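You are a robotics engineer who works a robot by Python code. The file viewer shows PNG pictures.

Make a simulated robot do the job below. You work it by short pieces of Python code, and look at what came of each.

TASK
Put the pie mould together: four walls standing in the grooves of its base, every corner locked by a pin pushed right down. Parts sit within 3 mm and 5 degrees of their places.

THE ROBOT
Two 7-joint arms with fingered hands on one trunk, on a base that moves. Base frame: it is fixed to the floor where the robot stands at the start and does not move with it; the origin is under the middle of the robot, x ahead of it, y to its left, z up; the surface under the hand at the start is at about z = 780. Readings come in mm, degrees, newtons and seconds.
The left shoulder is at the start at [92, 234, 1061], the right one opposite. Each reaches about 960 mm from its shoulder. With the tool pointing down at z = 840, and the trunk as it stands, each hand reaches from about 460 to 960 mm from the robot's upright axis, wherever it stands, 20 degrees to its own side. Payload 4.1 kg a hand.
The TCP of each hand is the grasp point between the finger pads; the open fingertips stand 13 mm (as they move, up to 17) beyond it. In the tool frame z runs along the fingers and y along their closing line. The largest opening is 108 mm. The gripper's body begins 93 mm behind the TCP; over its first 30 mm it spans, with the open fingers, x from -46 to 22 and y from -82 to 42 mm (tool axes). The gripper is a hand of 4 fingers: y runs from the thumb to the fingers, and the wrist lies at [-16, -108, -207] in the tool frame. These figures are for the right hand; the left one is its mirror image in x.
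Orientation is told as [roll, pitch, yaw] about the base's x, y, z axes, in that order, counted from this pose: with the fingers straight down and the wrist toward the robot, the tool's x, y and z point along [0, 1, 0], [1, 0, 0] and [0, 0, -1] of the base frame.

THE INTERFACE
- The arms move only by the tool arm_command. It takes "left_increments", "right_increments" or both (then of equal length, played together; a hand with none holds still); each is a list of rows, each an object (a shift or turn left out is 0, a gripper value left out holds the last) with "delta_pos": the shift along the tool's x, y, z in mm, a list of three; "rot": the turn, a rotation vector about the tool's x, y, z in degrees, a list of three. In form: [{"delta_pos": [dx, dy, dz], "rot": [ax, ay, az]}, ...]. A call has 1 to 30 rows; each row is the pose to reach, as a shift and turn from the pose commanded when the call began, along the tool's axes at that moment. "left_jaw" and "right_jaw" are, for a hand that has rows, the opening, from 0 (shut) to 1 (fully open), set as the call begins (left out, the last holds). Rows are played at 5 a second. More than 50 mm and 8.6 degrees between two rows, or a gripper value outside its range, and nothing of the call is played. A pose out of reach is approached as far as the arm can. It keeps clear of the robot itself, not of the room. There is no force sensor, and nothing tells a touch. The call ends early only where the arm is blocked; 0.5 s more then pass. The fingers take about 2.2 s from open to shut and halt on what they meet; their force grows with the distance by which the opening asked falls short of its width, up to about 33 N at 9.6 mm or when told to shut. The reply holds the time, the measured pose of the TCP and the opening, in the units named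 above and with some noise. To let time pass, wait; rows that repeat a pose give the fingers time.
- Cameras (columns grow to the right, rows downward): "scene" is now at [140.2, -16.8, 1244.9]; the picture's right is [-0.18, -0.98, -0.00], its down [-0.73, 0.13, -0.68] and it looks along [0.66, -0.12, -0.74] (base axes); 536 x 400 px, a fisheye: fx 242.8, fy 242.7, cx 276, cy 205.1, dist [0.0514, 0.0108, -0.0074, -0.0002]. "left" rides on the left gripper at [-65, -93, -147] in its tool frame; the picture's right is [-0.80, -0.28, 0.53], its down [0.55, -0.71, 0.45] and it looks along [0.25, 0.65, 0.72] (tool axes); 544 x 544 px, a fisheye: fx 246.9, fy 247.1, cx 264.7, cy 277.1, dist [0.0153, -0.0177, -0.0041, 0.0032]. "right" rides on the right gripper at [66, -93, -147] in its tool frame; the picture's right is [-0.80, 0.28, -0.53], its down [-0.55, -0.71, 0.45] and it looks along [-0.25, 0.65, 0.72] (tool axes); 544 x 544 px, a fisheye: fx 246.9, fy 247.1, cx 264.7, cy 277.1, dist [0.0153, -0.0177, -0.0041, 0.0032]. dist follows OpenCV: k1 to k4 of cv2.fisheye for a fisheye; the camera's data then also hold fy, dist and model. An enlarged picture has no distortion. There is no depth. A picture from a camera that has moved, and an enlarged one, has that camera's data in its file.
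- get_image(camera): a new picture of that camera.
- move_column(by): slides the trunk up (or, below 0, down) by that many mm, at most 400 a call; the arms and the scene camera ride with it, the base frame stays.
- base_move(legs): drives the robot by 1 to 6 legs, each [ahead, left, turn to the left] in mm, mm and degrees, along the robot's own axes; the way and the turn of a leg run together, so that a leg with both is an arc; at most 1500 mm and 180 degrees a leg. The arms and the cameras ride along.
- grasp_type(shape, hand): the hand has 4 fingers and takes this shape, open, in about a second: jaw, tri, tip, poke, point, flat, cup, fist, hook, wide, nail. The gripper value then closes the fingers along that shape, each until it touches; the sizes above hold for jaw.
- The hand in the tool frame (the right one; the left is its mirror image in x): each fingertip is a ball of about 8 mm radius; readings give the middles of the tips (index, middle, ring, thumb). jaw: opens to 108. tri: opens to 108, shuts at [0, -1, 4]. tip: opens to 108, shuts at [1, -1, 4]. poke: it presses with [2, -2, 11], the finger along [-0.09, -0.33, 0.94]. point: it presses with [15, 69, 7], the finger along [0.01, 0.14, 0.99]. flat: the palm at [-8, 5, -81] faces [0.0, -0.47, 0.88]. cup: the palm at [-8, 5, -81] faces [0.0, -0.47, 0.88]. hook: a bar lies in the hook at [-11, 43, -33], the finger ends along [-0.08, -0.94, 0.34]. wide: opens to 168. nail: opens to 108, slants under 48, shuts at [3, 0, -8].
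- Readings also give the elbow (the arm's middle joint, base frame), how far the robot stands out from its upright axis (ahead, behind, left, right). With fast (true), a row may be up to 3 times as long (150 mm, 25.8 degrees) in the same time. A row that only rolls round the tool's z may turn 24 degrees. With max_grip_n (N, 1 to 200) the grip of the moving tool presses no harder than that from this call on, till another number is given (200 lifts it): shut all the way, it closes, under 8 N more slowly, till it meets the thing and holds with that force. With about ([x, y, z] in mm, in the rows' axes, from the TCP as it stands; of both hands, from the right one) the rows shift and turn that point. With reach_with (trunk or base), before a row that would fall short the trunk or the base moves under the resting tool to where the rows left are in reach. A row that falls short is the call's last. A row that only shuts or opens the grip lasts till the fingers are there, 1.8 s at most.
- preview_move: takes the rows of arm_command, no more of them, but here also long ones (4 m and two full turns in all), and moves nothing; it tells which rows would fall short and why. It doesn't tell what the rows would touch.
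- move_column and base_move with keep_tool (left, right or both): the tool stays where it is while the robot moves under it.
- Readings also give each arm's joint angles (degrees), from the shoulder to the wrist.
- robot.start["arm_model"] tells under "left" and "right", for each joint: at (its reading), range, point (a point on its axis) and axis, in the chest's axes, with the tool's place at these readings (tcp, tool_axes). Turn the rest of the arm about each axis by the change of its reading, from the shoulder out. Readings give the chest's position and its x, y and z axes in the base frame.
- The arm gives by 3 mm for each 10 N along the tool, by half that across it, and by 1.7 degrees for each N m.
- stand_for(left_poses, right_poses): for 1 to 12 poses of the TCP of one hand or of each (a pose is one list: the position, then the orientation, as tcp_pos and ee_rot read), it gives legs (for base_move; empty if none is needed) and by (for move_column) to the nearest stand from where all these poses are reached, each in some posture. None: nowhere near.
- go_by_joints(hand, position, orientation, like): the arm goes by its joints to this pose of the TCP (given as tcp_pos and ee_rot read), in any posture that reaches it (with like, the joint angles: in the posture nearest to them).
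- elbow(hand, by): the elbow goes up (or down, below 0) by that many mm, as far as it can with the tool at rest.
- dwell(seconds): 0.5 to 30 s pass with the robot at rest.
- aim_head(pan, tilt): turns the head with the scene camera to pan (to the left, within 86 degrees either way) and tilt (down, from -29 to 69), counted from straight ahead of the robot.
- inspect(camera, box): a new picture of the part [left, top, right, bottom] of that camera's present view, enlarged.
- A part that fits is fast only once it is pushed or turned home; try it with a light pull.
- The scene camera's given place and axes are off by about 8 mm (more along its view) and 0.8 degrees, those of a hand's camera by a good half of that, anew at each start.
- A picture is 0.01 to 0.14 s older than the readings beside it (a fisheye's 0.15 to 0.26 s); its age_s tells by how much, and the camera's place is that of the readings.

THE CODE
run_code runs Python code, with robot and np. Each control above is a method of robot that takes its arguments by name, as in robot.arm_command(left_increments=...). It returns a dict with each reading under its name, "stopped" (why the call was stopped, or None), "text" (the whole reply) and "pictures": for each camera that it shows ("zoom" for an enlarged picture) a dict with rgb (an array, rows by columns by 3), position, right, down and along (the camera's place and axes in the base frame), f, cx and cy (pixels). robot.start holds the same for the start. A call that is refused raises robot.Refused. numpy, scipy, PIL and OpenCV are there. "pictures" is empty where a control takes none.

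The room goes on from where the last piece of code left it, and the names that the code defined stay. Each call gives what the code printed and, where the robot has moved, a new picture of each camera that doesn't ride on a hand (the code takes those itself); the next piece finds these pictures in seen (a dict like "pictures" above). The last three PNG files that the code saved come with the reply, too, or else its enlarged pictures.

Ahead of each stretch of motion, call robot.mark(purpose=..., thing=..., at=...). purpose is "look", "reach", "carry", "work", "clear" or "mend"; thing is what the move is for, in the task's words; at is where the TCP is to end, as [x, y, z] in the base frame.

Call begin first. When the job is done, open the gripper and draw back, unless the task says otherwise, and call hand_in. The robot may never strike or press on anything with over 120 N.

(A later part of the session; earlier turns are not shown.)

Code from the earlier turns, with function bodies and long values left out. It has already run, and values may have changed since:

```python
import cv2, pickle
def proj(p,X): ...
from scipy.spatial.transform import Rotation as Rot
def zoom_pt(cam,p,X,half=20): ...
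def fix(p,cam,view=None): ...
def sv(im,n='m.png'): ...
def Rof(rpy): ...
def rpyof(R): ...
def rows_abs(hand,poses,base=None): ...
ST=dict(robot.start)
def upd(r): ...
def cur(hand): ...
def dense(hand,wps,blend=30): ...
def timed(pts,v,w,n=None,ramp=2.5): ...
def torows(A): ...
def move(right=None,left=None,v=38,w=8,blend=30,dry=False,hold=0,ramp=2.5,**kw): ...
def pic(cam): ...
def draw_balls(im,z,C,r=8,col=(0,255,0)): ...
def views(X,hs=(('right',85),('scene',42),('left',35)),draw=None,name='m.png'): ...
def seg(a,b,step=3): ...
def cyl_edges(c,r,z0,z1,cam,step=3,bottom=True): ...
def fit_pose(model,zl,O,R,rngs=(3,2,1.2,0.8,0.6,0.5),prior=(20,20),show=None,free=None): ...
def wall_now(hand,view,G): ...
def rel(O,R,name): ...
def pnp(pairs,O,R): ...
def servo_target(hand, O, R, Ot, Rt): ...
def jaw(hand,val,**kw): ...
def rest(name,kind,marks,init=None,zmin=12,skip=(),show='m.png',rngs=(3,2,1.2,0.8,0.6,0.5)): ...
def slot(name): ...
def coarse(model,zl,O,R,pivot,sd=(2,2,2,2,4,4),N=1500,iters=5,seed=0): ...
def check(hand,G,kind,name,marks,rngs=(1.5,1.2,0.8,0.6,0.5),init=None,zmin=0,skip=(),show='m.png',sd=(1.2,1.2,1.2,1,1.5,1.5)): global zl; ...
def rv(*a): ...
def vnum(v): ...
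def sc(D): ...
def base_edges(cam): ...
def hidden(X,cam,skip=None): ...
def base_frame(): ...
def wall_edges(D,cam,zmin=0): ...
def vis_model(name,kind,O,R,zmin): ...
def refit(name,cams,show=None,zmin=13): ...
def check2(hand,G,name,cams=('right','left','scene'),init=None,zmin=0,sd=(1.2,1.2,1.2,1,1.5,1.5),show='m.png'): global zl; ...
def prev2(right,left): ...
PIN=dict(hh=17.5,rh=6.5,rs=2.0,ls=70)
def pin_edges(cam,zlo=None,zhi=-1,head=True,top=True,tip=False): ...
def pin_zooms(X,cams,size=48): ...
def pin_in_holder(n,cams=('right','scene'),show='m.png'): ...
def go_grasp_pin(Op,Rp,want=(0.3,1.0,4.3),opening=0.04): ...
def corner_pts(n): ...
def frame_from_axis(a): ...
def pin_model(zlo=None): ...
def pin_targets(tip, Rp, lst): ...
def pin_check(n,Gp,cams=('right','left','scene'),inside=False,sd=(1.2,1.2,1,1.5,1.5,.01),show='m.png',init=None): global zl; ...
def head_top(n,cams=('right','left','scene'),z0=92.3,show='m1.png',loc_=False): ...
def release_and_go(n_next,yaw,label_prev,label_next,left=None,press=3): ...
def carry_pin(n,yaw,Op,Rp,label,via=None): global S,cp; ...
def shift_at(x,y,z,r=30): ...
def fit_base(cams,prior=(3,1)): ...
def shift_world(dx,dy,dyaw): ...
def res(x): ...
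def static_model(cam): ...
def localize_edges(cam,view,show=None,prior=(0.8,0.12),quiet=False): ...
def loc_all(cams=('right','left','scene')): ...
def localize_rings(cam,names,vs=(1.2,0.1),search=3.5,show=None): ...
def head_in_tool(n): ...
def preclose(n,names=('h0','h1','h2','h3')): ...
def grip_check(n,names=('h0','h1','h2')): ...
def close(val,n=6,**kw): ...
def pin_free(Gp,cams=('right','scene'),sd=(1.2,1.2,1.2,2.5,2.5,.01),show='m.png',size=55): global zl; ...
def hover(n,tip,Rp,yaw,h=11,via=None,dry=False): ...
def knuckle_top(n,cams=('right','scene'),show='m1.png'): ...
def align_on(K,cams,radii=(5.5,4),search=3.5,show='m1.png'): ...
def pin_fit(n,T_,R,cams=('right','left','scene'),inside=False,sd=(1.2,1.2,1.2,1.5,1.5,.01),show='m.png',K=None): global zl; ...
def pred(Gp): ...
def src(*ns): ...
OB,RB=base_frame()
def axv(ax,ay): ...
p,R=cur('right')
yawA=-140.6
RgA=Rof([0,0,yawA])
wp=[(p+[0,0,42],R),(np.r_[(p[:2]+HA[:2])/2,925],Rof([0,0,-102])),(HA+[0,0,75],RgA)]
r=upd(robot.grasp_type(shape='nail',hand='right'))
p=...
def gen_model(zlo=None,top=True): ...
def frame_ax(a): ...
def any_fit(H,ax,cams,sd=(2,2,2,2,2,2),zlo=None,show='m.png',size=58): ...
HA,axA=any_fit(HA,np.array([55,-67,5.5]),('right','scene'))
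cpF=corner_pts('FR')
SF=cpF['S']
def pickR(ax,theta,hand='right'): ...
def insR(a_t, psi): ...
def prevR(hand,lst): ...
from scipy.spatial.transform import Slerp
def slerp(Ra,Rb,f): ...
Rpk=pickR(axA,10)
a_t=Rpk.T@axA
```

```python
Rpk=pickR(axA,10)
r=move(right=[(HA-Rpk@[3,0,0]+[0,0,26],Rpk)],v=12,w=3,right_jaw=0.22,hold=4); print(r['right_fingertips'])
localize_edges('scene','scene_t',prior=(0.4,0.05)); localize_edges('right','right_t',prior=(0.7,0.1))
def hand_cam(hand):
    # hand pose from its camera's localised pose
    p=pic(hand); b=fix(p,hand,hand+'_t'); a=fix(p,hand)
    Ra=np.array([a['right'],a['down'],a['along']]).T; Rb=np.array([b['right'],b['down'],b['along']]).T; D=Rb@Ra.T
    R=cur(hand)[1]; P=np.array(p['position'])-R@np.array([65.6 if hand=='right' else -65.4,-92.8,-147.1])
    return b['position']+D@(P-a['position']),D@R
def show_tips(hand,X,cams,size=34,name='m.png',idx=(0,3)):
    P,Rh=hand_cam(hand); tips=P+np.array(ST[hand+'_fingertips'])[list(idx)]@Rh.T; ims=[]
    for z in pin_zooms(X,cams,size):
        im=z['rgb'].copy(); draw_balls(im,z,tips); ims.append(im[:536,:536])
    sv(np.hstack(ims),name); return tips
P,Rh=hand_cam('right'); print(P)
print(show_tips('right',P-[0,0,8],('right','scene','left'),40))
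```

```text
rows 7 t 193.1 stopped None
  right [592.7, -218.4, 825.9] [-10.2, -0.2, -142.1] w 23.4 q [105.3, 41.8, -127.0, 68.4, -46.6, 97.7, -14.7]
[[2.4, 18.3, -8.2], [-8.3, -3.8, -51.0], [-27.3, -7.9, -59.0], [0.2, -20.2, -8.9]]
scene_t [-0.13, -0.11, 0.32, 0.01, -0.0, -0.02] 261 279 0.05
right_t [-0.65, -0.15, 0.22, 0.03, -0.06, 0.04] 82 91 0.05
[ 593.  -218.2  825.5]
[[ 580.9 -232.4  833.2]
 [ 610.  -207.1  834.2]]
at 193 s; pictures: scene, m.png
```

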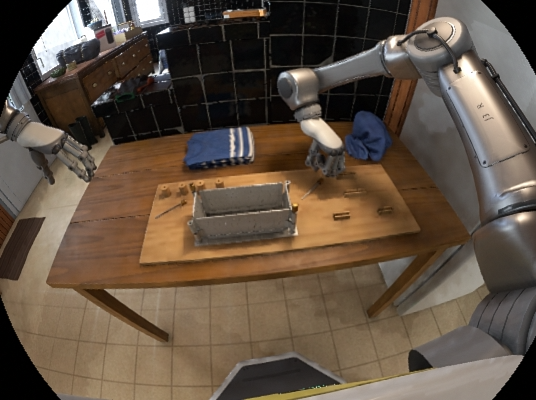

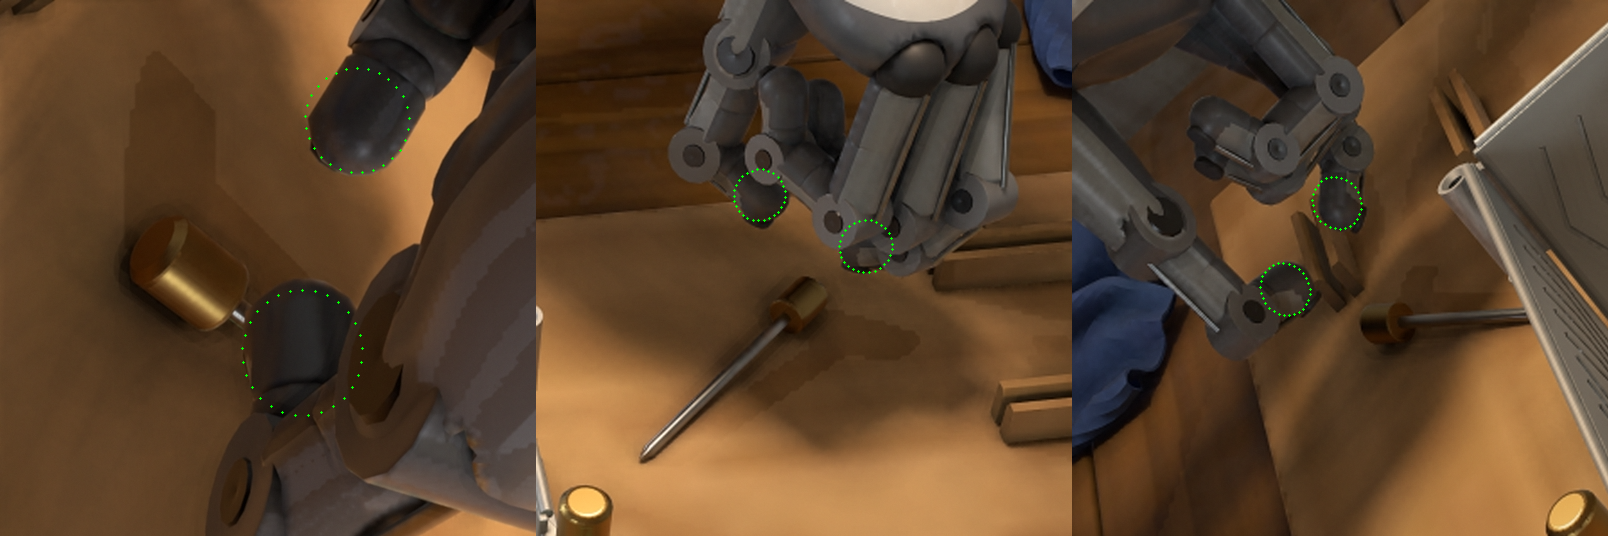

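```python
localize_edges('left','left_t',prior=(0.7,0.1))
P,Rh=hand_cam('right'); tips=P+np.array(ST['right_fingertips'])[[0,3]]@Rh.T
rowsI=[];ZZ={}
for i,T in enumerate(tips):
    ims=[]
    for cam in ('right','scene','left'):
        q=fix(pic(cam),cam,cam+'_t'); h=int(max(8,247*17/np.linalg.norm(T-q['position'])))
        z=fix(zoom_pt(cam,q,T-[0,0,3],h),cam,cam+'_t'); ZZ[i,cam]=z
        im=np.clip(255*(z['rgb']/255.)**0.55,0,255).astype(np.uint8).copy(); draw_balls(im,z,[T])
        for v,col in (([0,0,10],(255,0,0)),([0,-6 if i==0 else 6,0],(0,0,255))):
            a,b=proj(z,[T,T+Rh@np.array(v)]); cv2.line(im,tuple(int(k) for k in a),tuple(int(k) for k in b),col,1)
        ims.append(im[:536,:536])
    rowsI.append(np.hstack(ims))
sv(np.vstack(rowsI))
```

```text
left_t [-0.34, -0.22, 1.06, 0.01, -0.06, 0.04] 147 189 0.06
at 193 s; pictures: m.png
```

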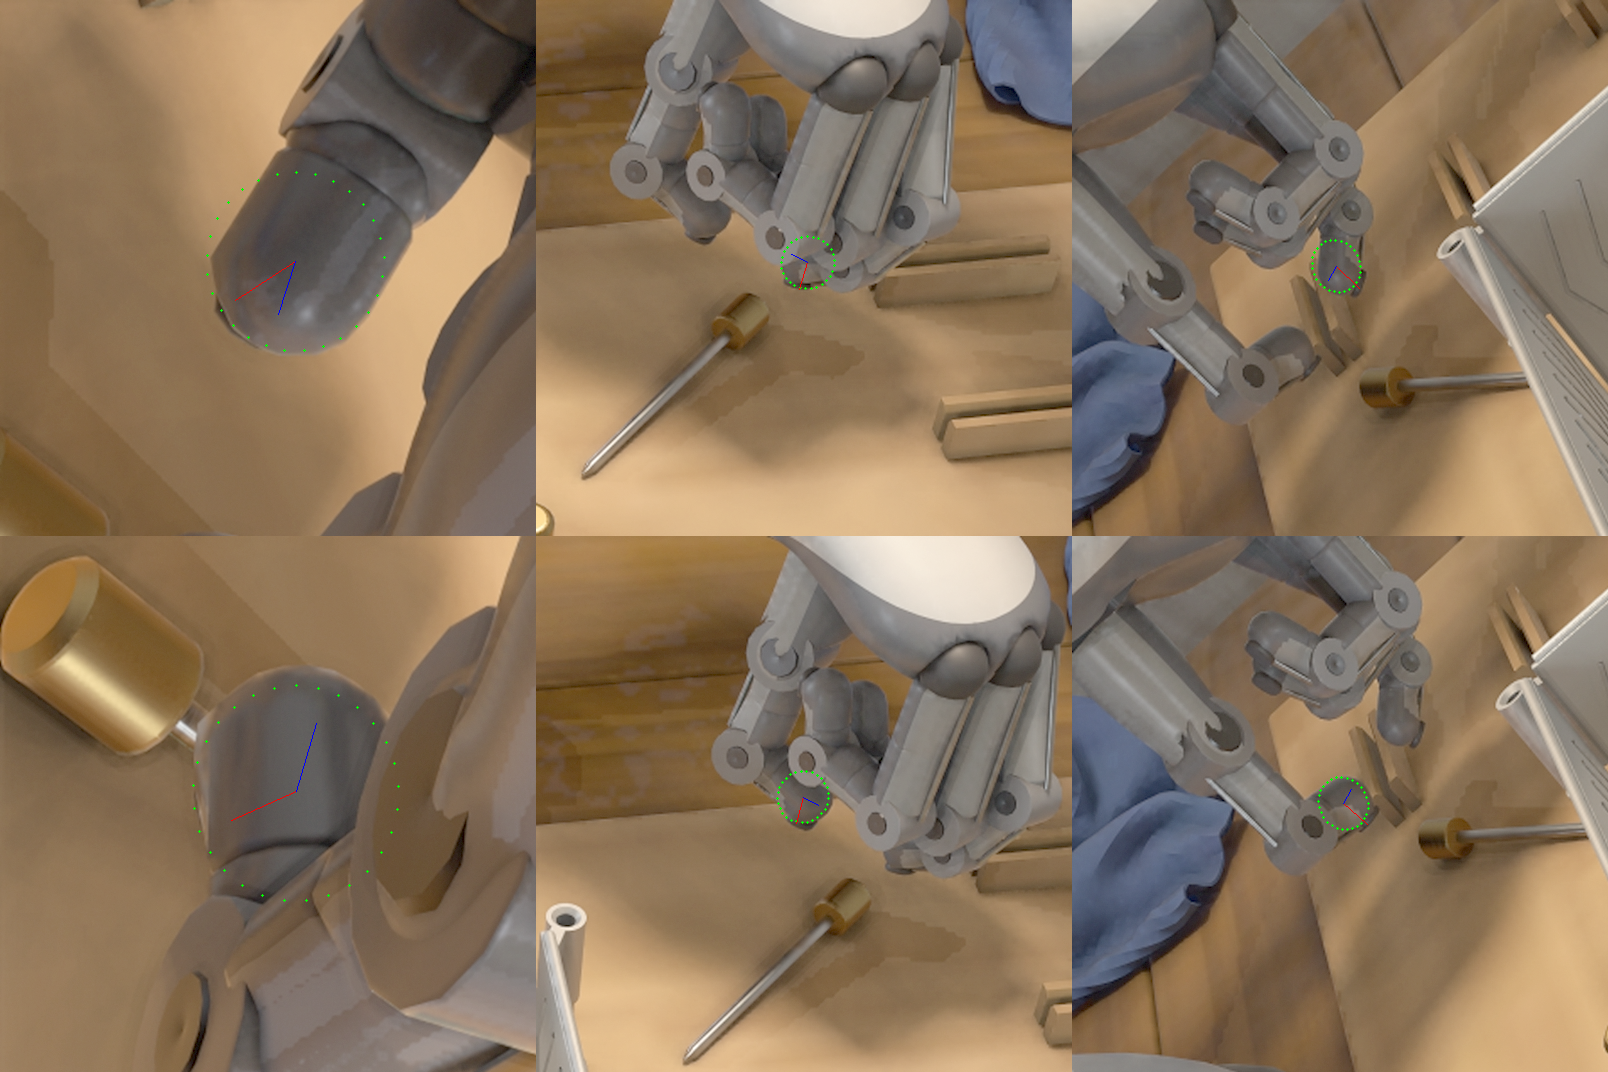

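```python
HA,axA=any_fit(HA,axA,('right','scene'),sd=(1,1,1,1,1,1),show=None)
P,Rh=hand_cam('right'); tips=P+np.array(ST['right_fingertips'])[[0,3]]@Rh.T; mid=tips.mean(0)
d=np.r_[(HA-axA*0.5)[:2],800.6]-mid; print(d)
p,R=cur('right')
r=move(right=[(p+d*[1,1,0.4],R),(p+d,R)],v=8,blend=5,hold=2,ramp=2); print(r['right_fingertips'])
localize_edges('scene','scene_t',prior=(0.4,0.05)); localize_edges('right','right_t',prior=(0.7,0.1))
tips=show_tips('right',HA,('right','scene','left'),30); P,Rh=hand_cam('right'); print(tips,Rh.T@(HA-tips.mean(0)))
```

```text
coarse [ 0.2  0.1 -0.  -1.5  0.9  1.2]
head [ 595.8 -221.1  798.6] tip [ 543.9 -155.8  792.5] axis [ 0.6 -0.8  0.1] {'n': 183, 'inl': 118, 'med': 0.18, 'sd': [0.1, 0.1, 0.1, 1.86, 2.32, 0.23]}
[  0.   -1.  -33.1]
rows 7 t 195.0 stopped None
  right [592.7, -219.9, 792.7] [-10.1, -0.2, -142.1] w 23.9 q [102.7, 40.4, -128.1, 67.8, -46.8, 94.6, -14.9]
[[2.4, 18.3, -8.2], [-8.3, -3.8, -51.0], [-27.3, -7.9, -59.0], [0.2, -20.2, -8.9]]
scene_t [-0.05, -0.1, 0.26, 0.01, -0.0, -0.02] 258 278 0.05
right_t [-0.22, 0.31, -0.27, -0.0, -0.02, 0.02] 84 90 0.05
[[ 579.6 -233.   800.7]
 [ 608.8 -207.7  801.6]] [ 2.1 -0.8  2.2]
at 195 s; pictures: scene, m.png
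```

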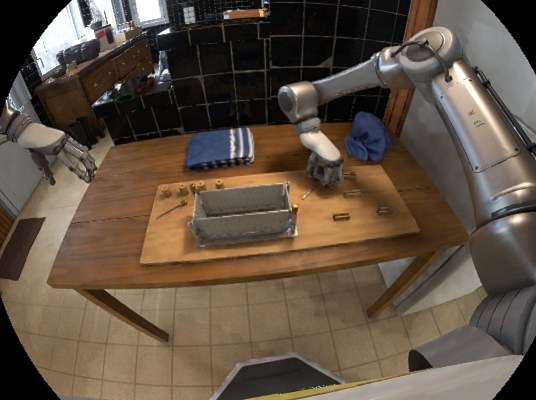

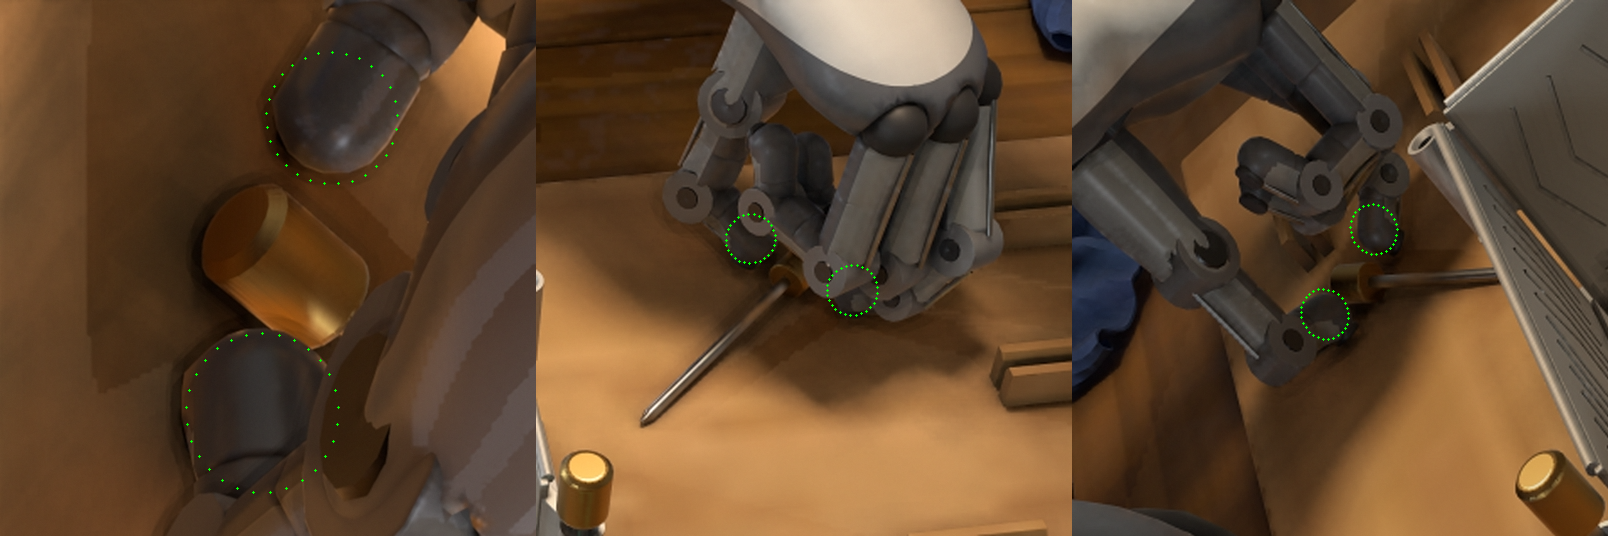

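```python
p,R=cur('right')
r=upd(robot.arm_command(right_increments=torows([np.r_[R.T@[0,0,-1.0],0,0,0]]*7),right_jaw=0,max_grip_n=5))
print(r['time_s'],r['right_tcp_pos'],r['right_width'],r['right_fingertips'],r['stopped'])
localize_edges('right','right_t',prior=(0.7,0.1))
tips=show_tips('right',HA,('right','scene','left'),30); P,Rh=hand_cam('right'); print(tips,Rh.T@(HA-tips.mean(0)))
```

```text
196.9 [592.5, -220.2, 792.7] 9.5 [[2.0, 16.5, -8.8], [-8.5, -4.2, -58.2], [-26.6, -7.8, -65.9], [2.0, -7.9, -9.0]] None
right_t [-0.43, 0.25, -0.3, 0.01, -0.02, 0.03] 82 91 0.05
[[ 580.6 -232.4  801.5]
 [ 599.8 -217.4  801.5]] [ 1.  -6.8  2.7]
at 197 s; pictures: scene, m.png
```

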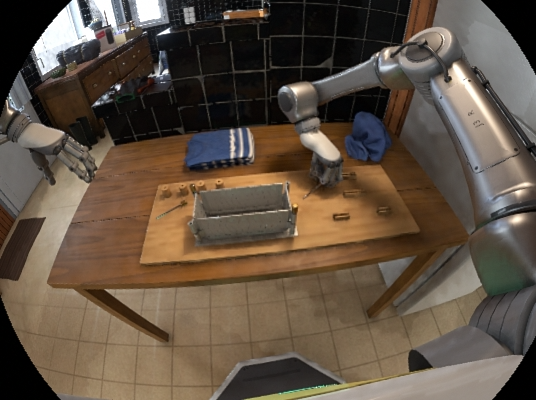

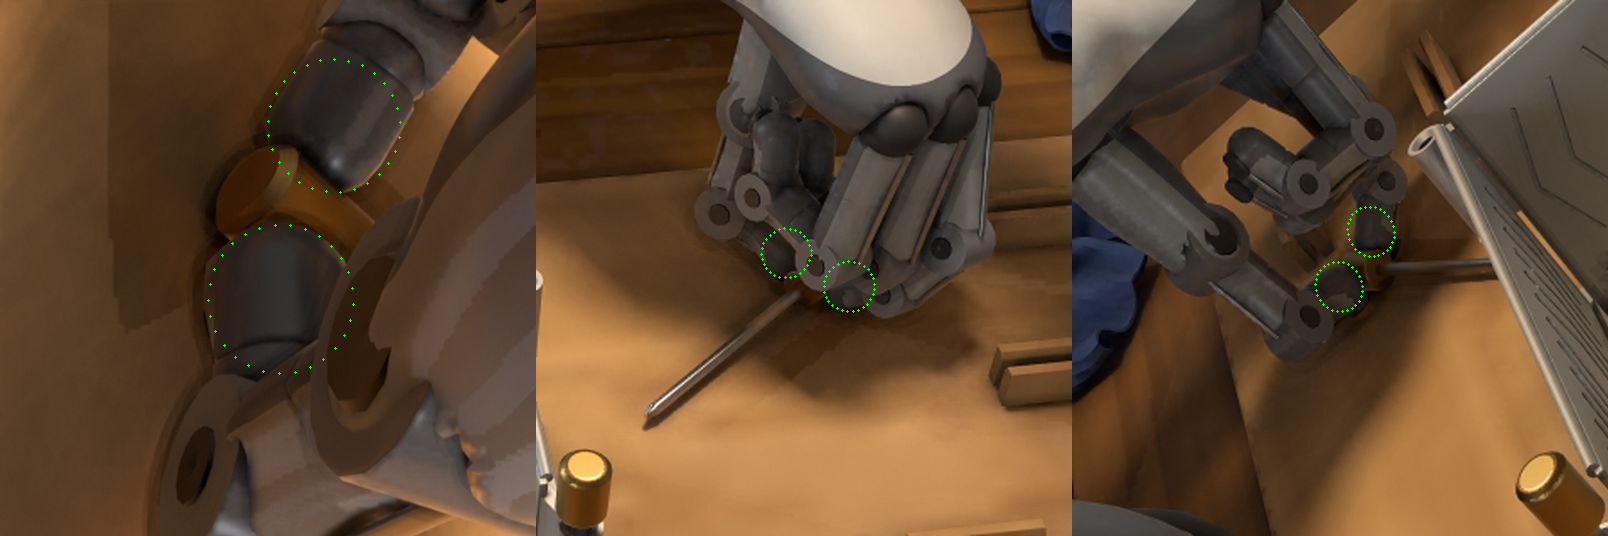

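```python
robot.mark(purpose='carry',thing='pin for the far right corner',at=(SF+[0,0,87]).round(1).tolist())
p,R=cur('right')
r=move(right=[(p+[0,0,45],R)],v=8,ramp=3,hold=2); print(r['right_fingertips'])
localize_edges('scene','scene_t',prior=(0.4,0.05)); localize_edges('right','right_t',prior=(0.7,0.1))
P,Rh=hand_cam('right'); tips=P+np.array(ST['right_fingertips'])[[0,3]]@Rh.T
H,ax=any_fit(tips.mean(0)-[0,0,2.5],axA,('right','scene','left'),sd=(2,2,2,6,6,6))
print('head in tool',Rh.T@(H-P),'rel. tips',Rh.T@(H-tips.mean(0)),'axis in tool',(Rh.T@ax).round(3))
```

```text
rows 9 t 199.3 stopped None
  right [593.0, -218.6, 837.5] [-9.9, -0.3, -142.0] w 7.5 q [106.1, 42.3, -127.0, 68.8, -46.4, 98.2, -14.7]
[[2.0, 15.8, -7.4], [-8.4, -2.9, -57.5], [-27.4, -5.9, -67.2], [1.9, -8.5, -8.5]]
scene_t [-0.09, 0.06, 0.17, 0.01, -0.0, 0.01] 250 276 0.05
right_t [-0.41, -0.07, 0.44, 0.04, -0.0, 0.14] 124 156 0.06
coarse [ 0.5 -1.9 -2.4  0.1 -3.5  3.6]
head [ 591.2 -222.7  838.8] tip [ 543.3 -154.2  833.2] axis [ 0.6 -0.8  0.1] {'n': 284, 'inl': 235, 'med': 0.09, 'sd': [0.1, 0.12, 0.06, 1.71, 2.43, 0.21]}
head in tool [ 1.3  2.9 -3.3] rel. tips [-0.7 -0.7  4.6] axis in tool [ 1.   0.1 -0.2]
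at 199 s; pictures: scene, m.png
```

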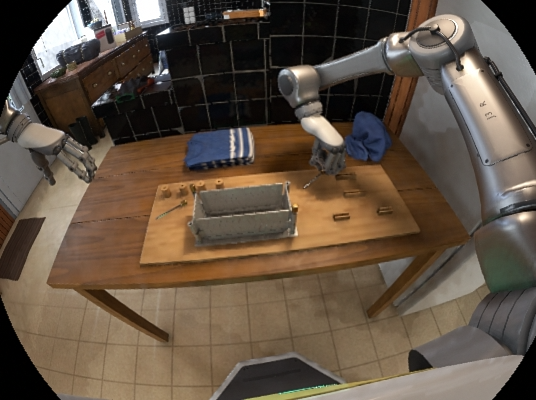

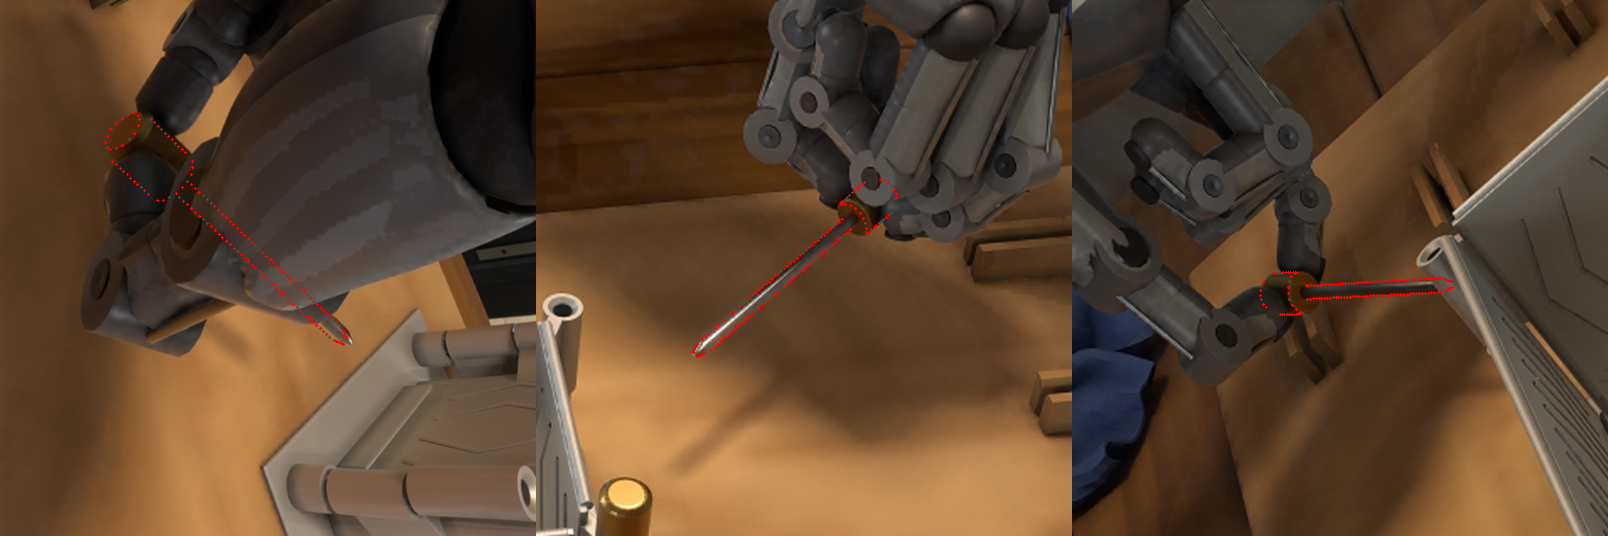

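```python
refit('right',[('left','left_t'),('scene','scene_t'),('right','right_t')]); refit('far',[('left','left_t'),('scene','scene_t'),('right','right_t')])
cp=corner_pts('FR'); S=cp['S']; print({k:(RB.T@(v-S)).round(1).tolist() for k,v in cp.items()})
K=knuckle_top('FR',cams=('scene','left'))
LT=85.0  # head centre to tip
G=(Rh.T@(H-P),Rh.T@ax)
Ri=insR(G[1],8); p,R=cur('right')
Hh=np.r_[K[:2],864+11+LT]; Pi=Hh-Ri@G[0]
wp=[(p+[0,-5,70],slerp(R,Ri,0.12)),(np.r_[(p[:2]+Pi[:2])/2+[0,-25],978],slerp(R,Ri,0.55)),(Pi+[0,-3,18],slerp(R,Ri,0.96)),(Pi,Ri)]
def clearance(hand,wp,G,blend,v,w):
    p,R=cur(hand); A=timed(dense(hand,wp,blend),v,w); s=1 if hand=='right' else -1
    OB,RB=base_frame()
    for a in A:
        Pk=p+R@a[:3]; Rk=R@rv(*a[3:]); Hk=Pk+Rk@G[0]; T=Hk-Rk@G[1]*LT
        t=RB.T@(T-OB); dd=np.linalg.norm(np.maximum(np.abs(t-[0,0,38])-[52,112,38],0))
        print(Pk.round(0),'tip',T.round(0),'clear',round(dd),'wrist',(Pk+Rk@[-16*s,-108,-207]).round(0),'cam',(Pk+Rk@[66*s,-93,-147]).round(0))
clearance('right',wp,G,[40,50,10],24,7)
move(right=wp,blend=[40,50,10],v=24,w=7,dry=True); print(rpyof(Ri))
```

```text
right ([-0.47, -0.12, -0.57], [0.05, 1.83, -0.18]) {'n': 411, 'inl': 312, 'med': 0.13, 'sd': [0.07, 0.11, 0.05, 0.11, 0.06, 0.05]}
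far ([1.57, 0.19, -0.75], [-0.11, -1.79, 0.24]) {'n': 461, 'inl': 325, 'med': 0.12, 'sd': [0.11, 0.05, 0.04, 0.03, 0.1, 0.03]}
{'top': [-0.2, -1.9, 68.9], 'bot': [-0.2, -0.9, 39.0], 'ltop': [0.9, 0.3, 36.7], 'lbot': [1.6, 0.3, 12.7], 'S': [0.0, 0.0, 0.0]}
scene [-0.38, -1.81, 69.11] left [-0.64, 1.02, 69.11] tri [-0.03, -1.83, 68.27] [0.4, 0.4]
[ 593. -219.  842.] tip [ 542. -154.  839.] clear 35 wrist [ 687. -167. 1050.] cam [ 721. -231.  977.]
[ 593. -220.  856.] tip [ 539. -157.  852.] clear 39 wrist [ 676. -167. 1069.] cam [ 715. -228.  996.]
[ 593. -221.  879.] tip [ 535. -163.  872.] clear 45 wrist [ 656. -169. 1098.] cam [ 706. -225. 1027.]
[ 592. -222.  899.] tip [ 530. -168.  889.] clear 54 wrist [ 634. -172. 1123.] cam [ 693. -221. 1055.]
[ 590. -220.  912.] tip [ 524. -172.  900.] clear 62 wrist [ 611. -175. 1141.] cam [ 679. -216. 1076.]
[ 588. -217.  920.] tip [ 519. -174.  904.] clear 66 wrist [ 587. -178. 1151.] cam [ 663. -211. 1091.]
[ 585. -214.  927.] tip [ 514. -176.  907.] clear 70 wrist [ 563. -182. 1158.] cam [ 646. -207. 1103.]
[ 582. -210.  934.] tip [ 510. -178.  909.] clear 73 wrist [ 540. -189. 1164.] cam [ 629. -204. 1114.]
[ 579. -207.  941.] tip [ 507. -180.  912.] clear 76 wrist [ 518. -196. 1167.] cam [ 611. -203. 1125.]
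[ 576. -203.  948.] tip [ 504. -182.  914.] clear 79 wrist [ 498. -206. 1169.] cam [ 594. -203. 1134.]
[ 574. -200.  955.] tip [ 503. -183.  916.] clear 81 wrist [ 479. -216. 1169.] cam [ 577. -204. 1141.]
[ 571. -196.  962.] tip [ 502. -185.  918.] clear 83 wrist [ 462. -228. 1167.] cam [ 561. -207. 1148.]
[ 568. -193.  969.] tip [ 502. -185.  920.] clear 85 wrist [ 447. -240. 1164.] cam [ 545. -210. 1153.]
[ 565. -188.  974.] tip [ 502. -185.  920.] clear 84 wrist [ 435. -252. 1157.] cam [ 529. -213. 1155.]
[ 562. -182.  977.] tip [ 504. -182.  918.] clear 81 wrist [ 424. -263. 1147.] cam [ 515. -216. 1154.]
[ 559. -175.  978.] tip [ 506. -178.  914.] clear 75 wrist [ 416. -273. 1135.] cam [ 502. -219. 1149.]
[ 556. -167.  977.] tip [ 508. -172.  910.] clear 68 wrist [ 411. -282. 1120.] cam [ 491. -221. 1143.]
[ 553. -159.  977.] tip [ 511. -166.  906.] clear 61 wrist [ 408. -291. 1105.] cam [ 480. -224. 1135.]
[ 550. -151.  977.] tip [ 514. -159.  903.] clear 53 wrist [ 408. -299. 1089.] cam [ 472. -227. 1127.]
[ 547. -143.  977.] tip [ 518. -151.  900.] clear 45 wrist [ 411. -306. 1073.] cam [ 464. -231. 1118.]
[ 544. -135.  976.] tip [ 522. -143.  897.] clear 37 wrist [ 415. -312. 1058.] cam [ 459. -234. 1108.]
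[ 541. -126.  976.] tip [ 526. -134.  895.] clear 30 wrist [ 423. -317. 1042.] cam [ 455. -237. 1098.]
[ 538. -118.  976.] tip [ 530. -125.  894.] clear 24 wrist [ 432. -320. 1027.] cam [ 453. -240. 1088.]
[ 536. -112.  973.] tip [ 534. -116.  890.] clear 19 wrist [ 443. -323. 1011.] cam [ 453. -243. 1075.]
[ 536. -110.  962.] tip [ 538. -113.  879.] clear 8 wrist [ 453. -326.  992.] cam [ 456. -247. 1058.]
[ 536. -109.  958.] tip [ 539. -111.  875.] clear 4 wrist [ 456. -327.  985.] cam [ 457. -249. 1052.]
26 rows: every row is in reach
right fingertips at the last pose, as now bent (base frame): [[552.0, -114.0, 961.0], [540.0, -168.0, 961.0], [540.0, -181.0, 946.0], [527.0, -119.0, 960.0]]
[76.4 -3.   8. ]
at 199 s; pictures: scene, m1.png
```

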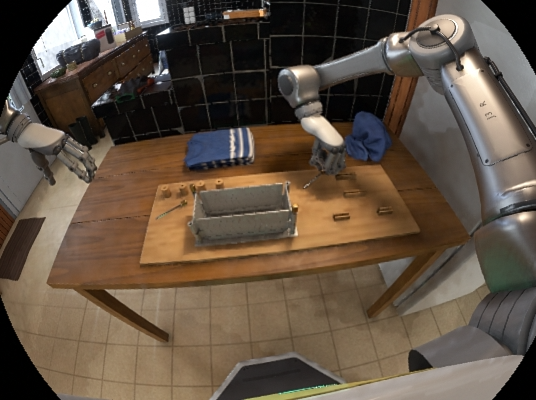

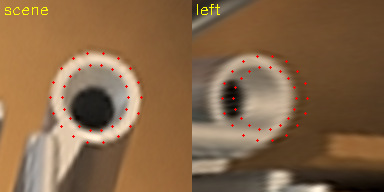

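```python
r=move(right=wp,blend=[40,50,10],v=24,w=7,hold=2); print(r['right_fingertips'],r['right_elbow'])
r=upd(robot.dwell(seconds=0.5))
loc_all()
P,Rh=hand_cam('right')
H,ax=any_fit(P+Rh@G[0],Rh@G[1],('right','scene','left'),sd=(2,2,2,4,4,1))
print('head in tool',Rh.T@(H-P),'axis in tool',(Rh.T@ax).round(3).tolist(),'was',G[0],G[1].round(3).tolist())
print('tip rel K',RB.T@(H-ax*LT-K),'axis deg',np.degrees(RB.T@ax)[:2])
```

```text
rows 26 t 205.3 stopped None
  right [535.1, -109.7, 956.9] [76.4, -3.3, 8.0] w 6.6 q [72.9, 83.6, -79.5, 119.9, -141.9, -10.0, -48.6]
[[2.0, 15.8, -7.4], [-8.9, -4.3, -58.5], [-26.8, -5.8, -65.8], [1.9, -8.5, -8.5]] [267.7, -571.1, 1118.3]
right_t [-0.13, -0.05, 0.39, 0.02, -0.16, -0.09] 227 267 0.1
left_t [-0.21, 0.33, -0.5, 0.06, -0.13, -0.1] 189 234 0.06
scene_t [-0.11, -0.02, 0.28, -0.0, -0.0, -0.0] 259 281 0.05
coarse [ 1.1 -0.2 -0.2 -2.9 -1.1  0.6]
head [ 539.6 -112.5  958. ] tip [ 541.7 -116.4  874.4] axis [-0.  0.  1.] {'n': 330, 'inl': 284, 'med': 0.05, 'sd': [0.05, 0.05, 0.09, 0.1, 0.15, 2.94]}
head in tool [ 1.   4.  -3.5] axis in tool [0.982, 0.04, -0.186] was [ 1.3  2.9 -3.3] [0.971, 0.052, -0.235]
tip rel K [ 2.8 -4.8  9.4] axis deg [-1.6  2.6]
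at 206 s; pictures: scene, m.png
```

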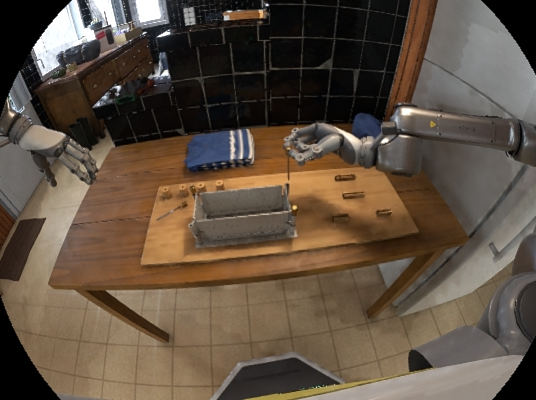

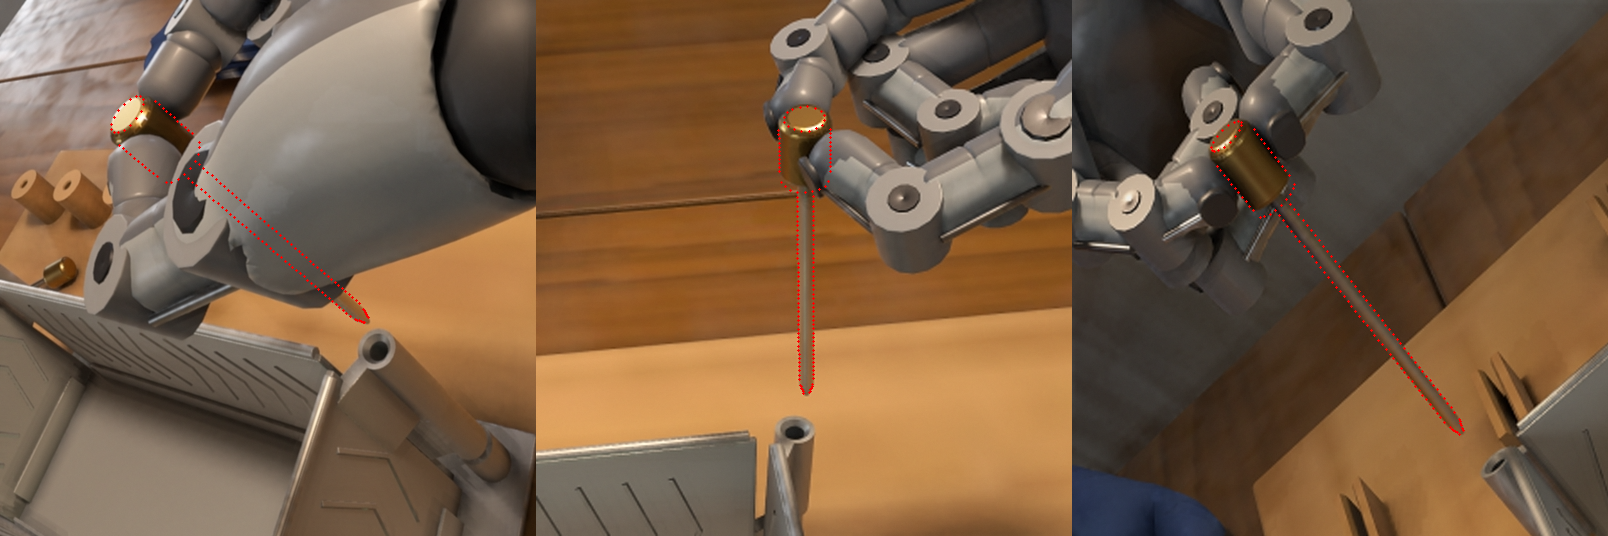

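```python
cams3=[('left','left_t'),('scene','scene_t'),('right','right_t')]
refit('right',cams3); refit('far',cams3,show='m.png')
cp=corner_pts('FR'); S=cp['S']; print({k:(RB.T@(v-S)).round(1).tolist() for k,v in cp.items()})
K=knuckle_top('FR',cams=('right','scene'))
G=(Rh.T@(H-P),Rh.T@ax)
print('tip rel K',RB.T@(H-ax*LT-K))
zs=views(S+[0,0,30],hs=(('right',36),('scene',20),('left',20)),name='m2.png')
```

```text
right ([-0.48, -0.12, -0.43], [-0.01, 1.84, -0.16]) {'n': 460, 'inl': 364, 'med': 0.11, 'sd': [0.06, 0.13, 0.05, 0.12, 0.06, 0.05]}
far ([0.31, 0.67, -0.23], [0.42, -0.25, 0.15]) {'n': 359, 'inl': 267, 'med': 0.11, 'sd': [0.1, 0.07, 0.08, 0.06, 0.09, 0.03]}
{'top': [-0.1, -1.9, 69.0], 'bot': [-0.1, -0.9, 39.1], 'ltop': [0.4, 0.4, 36.0], 'lbot': [0.5, 0.6, 12.0], 'S': [0.0, 0.0, 0.0]}
right [-0.37, -2.14, 69.11] scene [-0.29, -1.76, 69.11] tri [-0.18, -1.83, 68.83] [0.1, 0.1]
tip rel K [ 2.6 -3.3  9.4]
at 206 s; pictures: m.png, m1.png, m2.png
```

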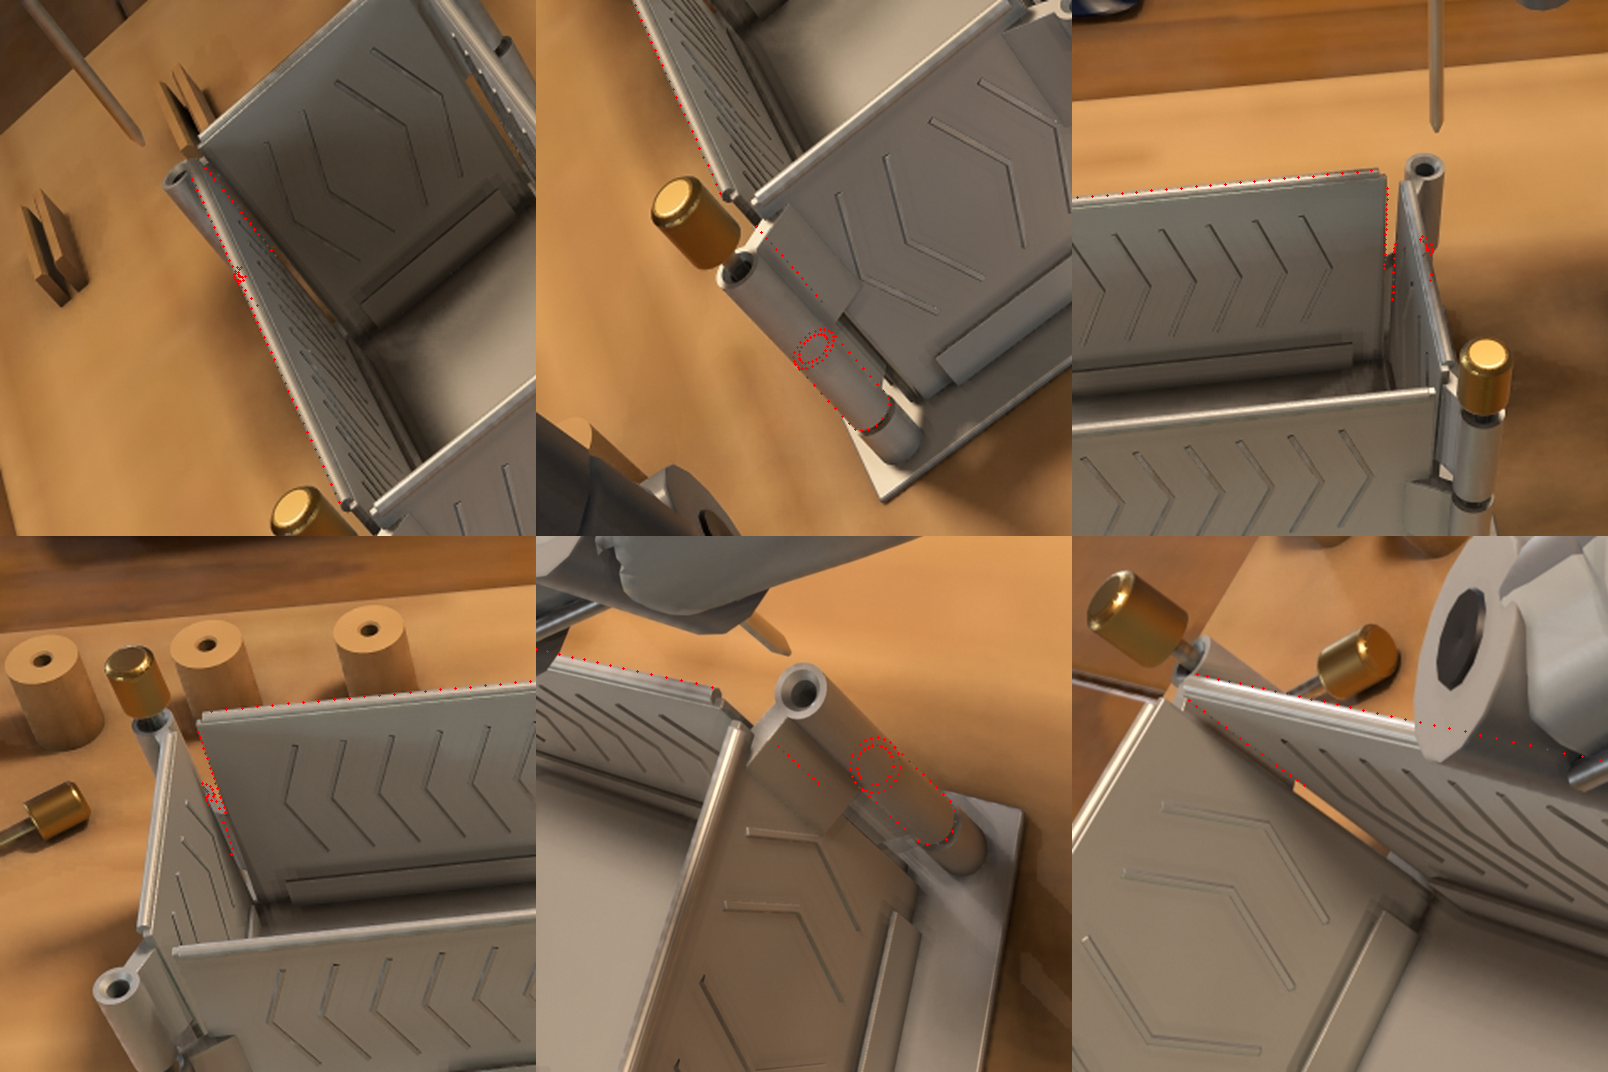

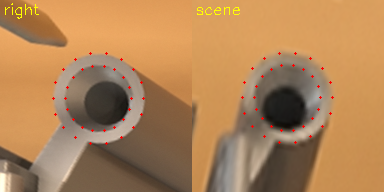

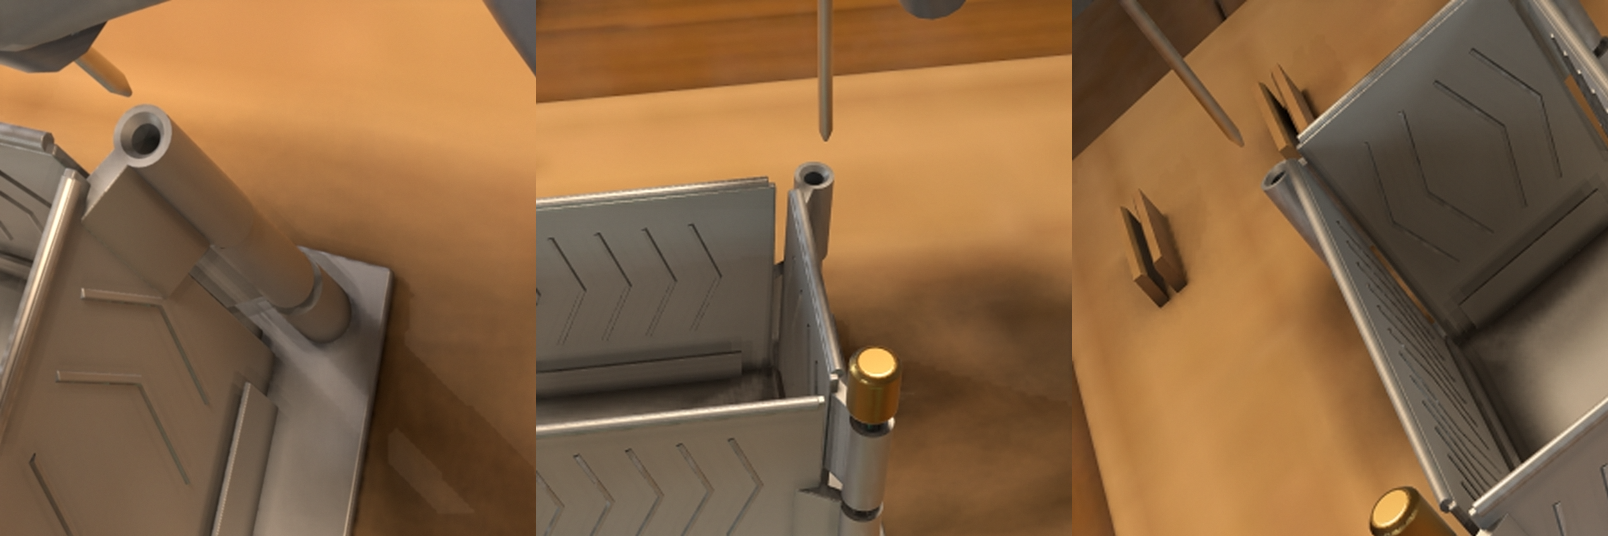

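```python
def tg_any(hand,H,ax,lst):
    out=[]; p,R=cur(hand)
    for T,a in lst:
        a=a/np.linalg.norm(a); v=np.cross(ax,a); s=np.linalg.norm(v); D=Rot.from_rotvec(v/max(s,1e-9)*np.arcsin(s)).as_matrix()
        out.append((T+a*LT+D@(p-H),D@R))
    return out
def report(H,ax,S,hand='right'):
    P,Rh=hand_cam(hand)
    print('tip',(RB.T@(H-ax*LT-S)).round(1),'head',(RB.T@(H-S)).round(1),'axis deg',np.degrees(RB.T@ax)[:2].round(1),'head in tool',(Rh.T@(H-P)).round(1),'axis in tool',(Rh.T@ax).round(3).tolist())
    return (Rh.T@(H-P),Rh.T@ax)
def recheck(G,S,hand='right',cams=('right','scene','left'),sd=(1.2,1.2,1.2,1.5,1.5,1)):
    loc_all(cams); P,Rh=hand_cam(hand); H=P+Rh@G[0]; ax=Rh@G[1]
    zlo=S[2]+69+5-(H[2]-8.7); zlo=None if zlo<-72 else min(zlo,-3.5)
    H,ax=any_fit(H,ax,cams,sd=sd,zlo=zlo); return H,ax,report(H,ax,S,hand)
a=axv(0,-1.0)
tg=tg_any('right',H,ax,[(S+RB@[-0.2,-1.9,73.5],a),(S+RB@[-0.2,-1.7,62],a)])
robot.mark(purpose='work',thing='pin into the far right corner',at=tg[-1][0].round(1).tolist())
r=move(right=tg,v=4,w=1.5,blend=2,hold=2,ramp=1.5); print(r['right_fingertips'])
H,ax,G=recheck(G,S)
```

```text
rows 7 t 207.7 stopped None
  right [536.1, -112.7, 941.0] [80.6, -2.5, 7.8] w 6.6 q [64.5, 81.8, -74.4, 117.8, -139.1, -13.3, -52.6]
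[[2.0, 15.8, -7.4], [-8.9, -4.3, -58.5], [-26.8, -5.8, -65.8], [1.9, -8.5, -8.5]]
right_t [0.36, -0.7, -0.42, -0.01, -0.07, -0.02] 195 235 0.08
scene_t [-0.13, -0.05, 0.32, -0.0, -0.0, -0.0] 258 283 0.06
left_t [-0.55, -0.02, -0.34, 0.01, -0.1, -0.04] 142 185 0.1
coarse [-0.1  0.2  0.4 -0.1  0.3 -1. ]
head [ 539.  -114.1  944. ] tip [ 539.4 -112.4  860.3] axis [-0. -0.  1.] {'n': 286, 'inl': 237, 'med': 0.1, 'sd': [0.05, 0.06, 0.08, 0.09, 0.1, 3.0]}
tip [-0.2 -1.2 64.3] head [ -0.5  -3.  149.3] axis deg [-0.2 -1.2] head in tool [ 1.4  3.6 -3. ] axis in tool [0.982, 0.037, -0.183]
at 208 s; pictures: scene, m.png
```

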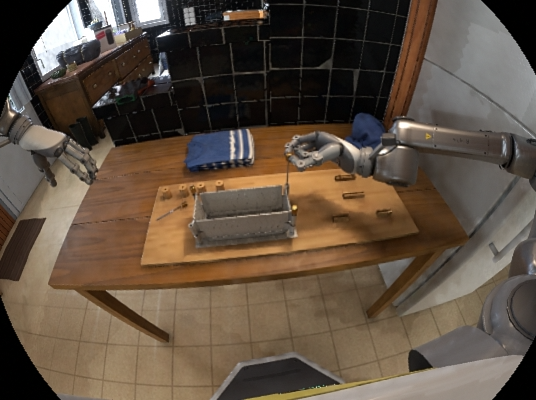

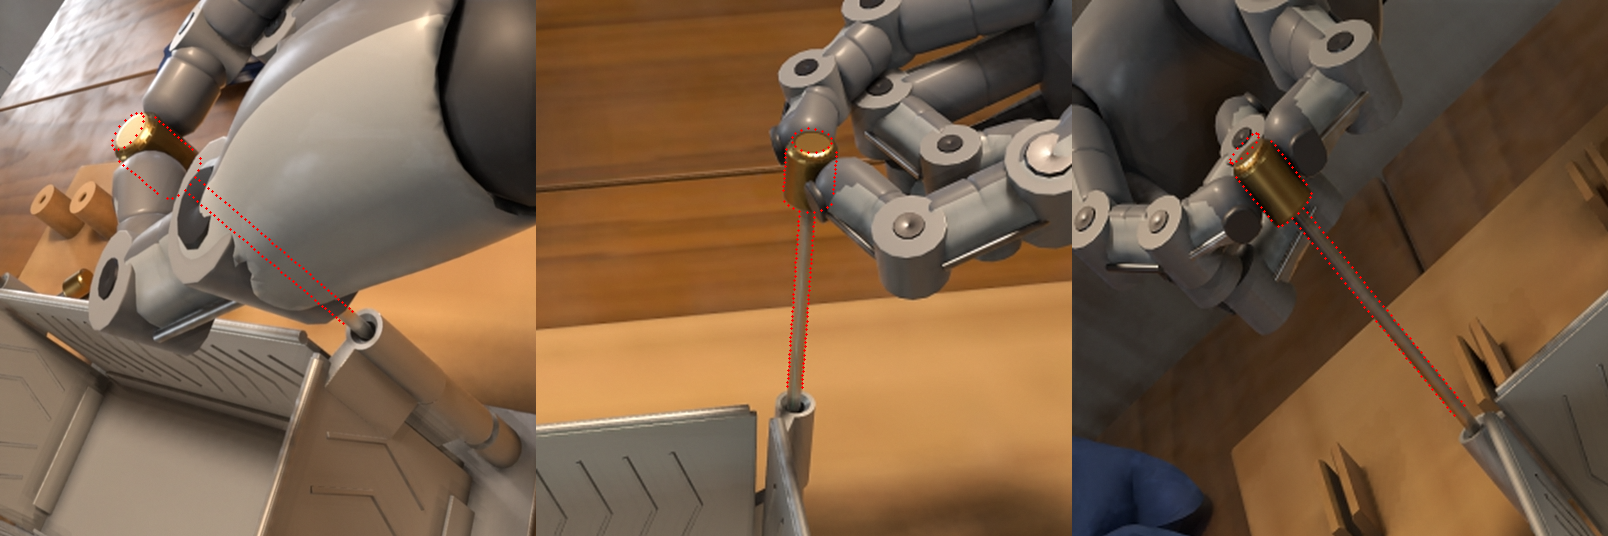

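```python
tg=tg_any('right',H,ax,[(S+RB@[0,-0.5,42],axv(0,-0.9)),(S+RB@[0.1,0.1,15],axv(0,-0.5))])
r=move(right=tg,v=5.5,w=1.5,blend=5,hold=2,ramp=2); print(r['right_fingertips'],r['right_elbow'])
H,ax,G=recheck(G,S)
zs=views(S+[0,0,80],hs=(('right',90),('scene',40),('left',32)),name='m1.png')
```

```text
rows 11 t 210.6 stopped None
  right [535.8, -110.7, 892.4] [79.6, -2.0, 7.7] w 6.6 q [58.3, 78.2, -73.3, 115.1, -140.2, -14.0, -57.4]
[[2.0, 15.8, -7.4], [-8.9, -4.3, -58.5], [-26.8, -5.8, -65.8], [1.9, -8.5, -8.5]] [272.4, -573.2, 1056.3]
right_t [-0.15, 0.33, -0.98, -0.04, -0.03, 0.02] 279 314 0.05
scene_t [-0.09, 0.07, 0.14, 0.01, 0.0, 0.01] 255 283 0.05
left_t [-0.54, 0.06, -0.3, 0.03, -0.1, -0.07] 148 185 0.1
coarse [-0.1  0.1 -0.   1.4 -1.2  1.5]
head [ 539.5 -113.4  894. ] tip [ 540.1 -109.8  810.4] axis [-0. -0.  1.] {'n': 139, 'inl': 102, 'med': 0.11, 'sd': [0.05, 0.08, 0.08, 0.35, 0.32, 3.0]}
tip [ 0.3  1.4 14.4] head [-0.1 -2.3 99.3] axis deg [-0.3 -2.5] head in tool [ 1.4  3.7 -3.2] axis in tool [0.975, 0.022, -0.221]
at 211 s; pictures: scene, m.png, m1.png
```

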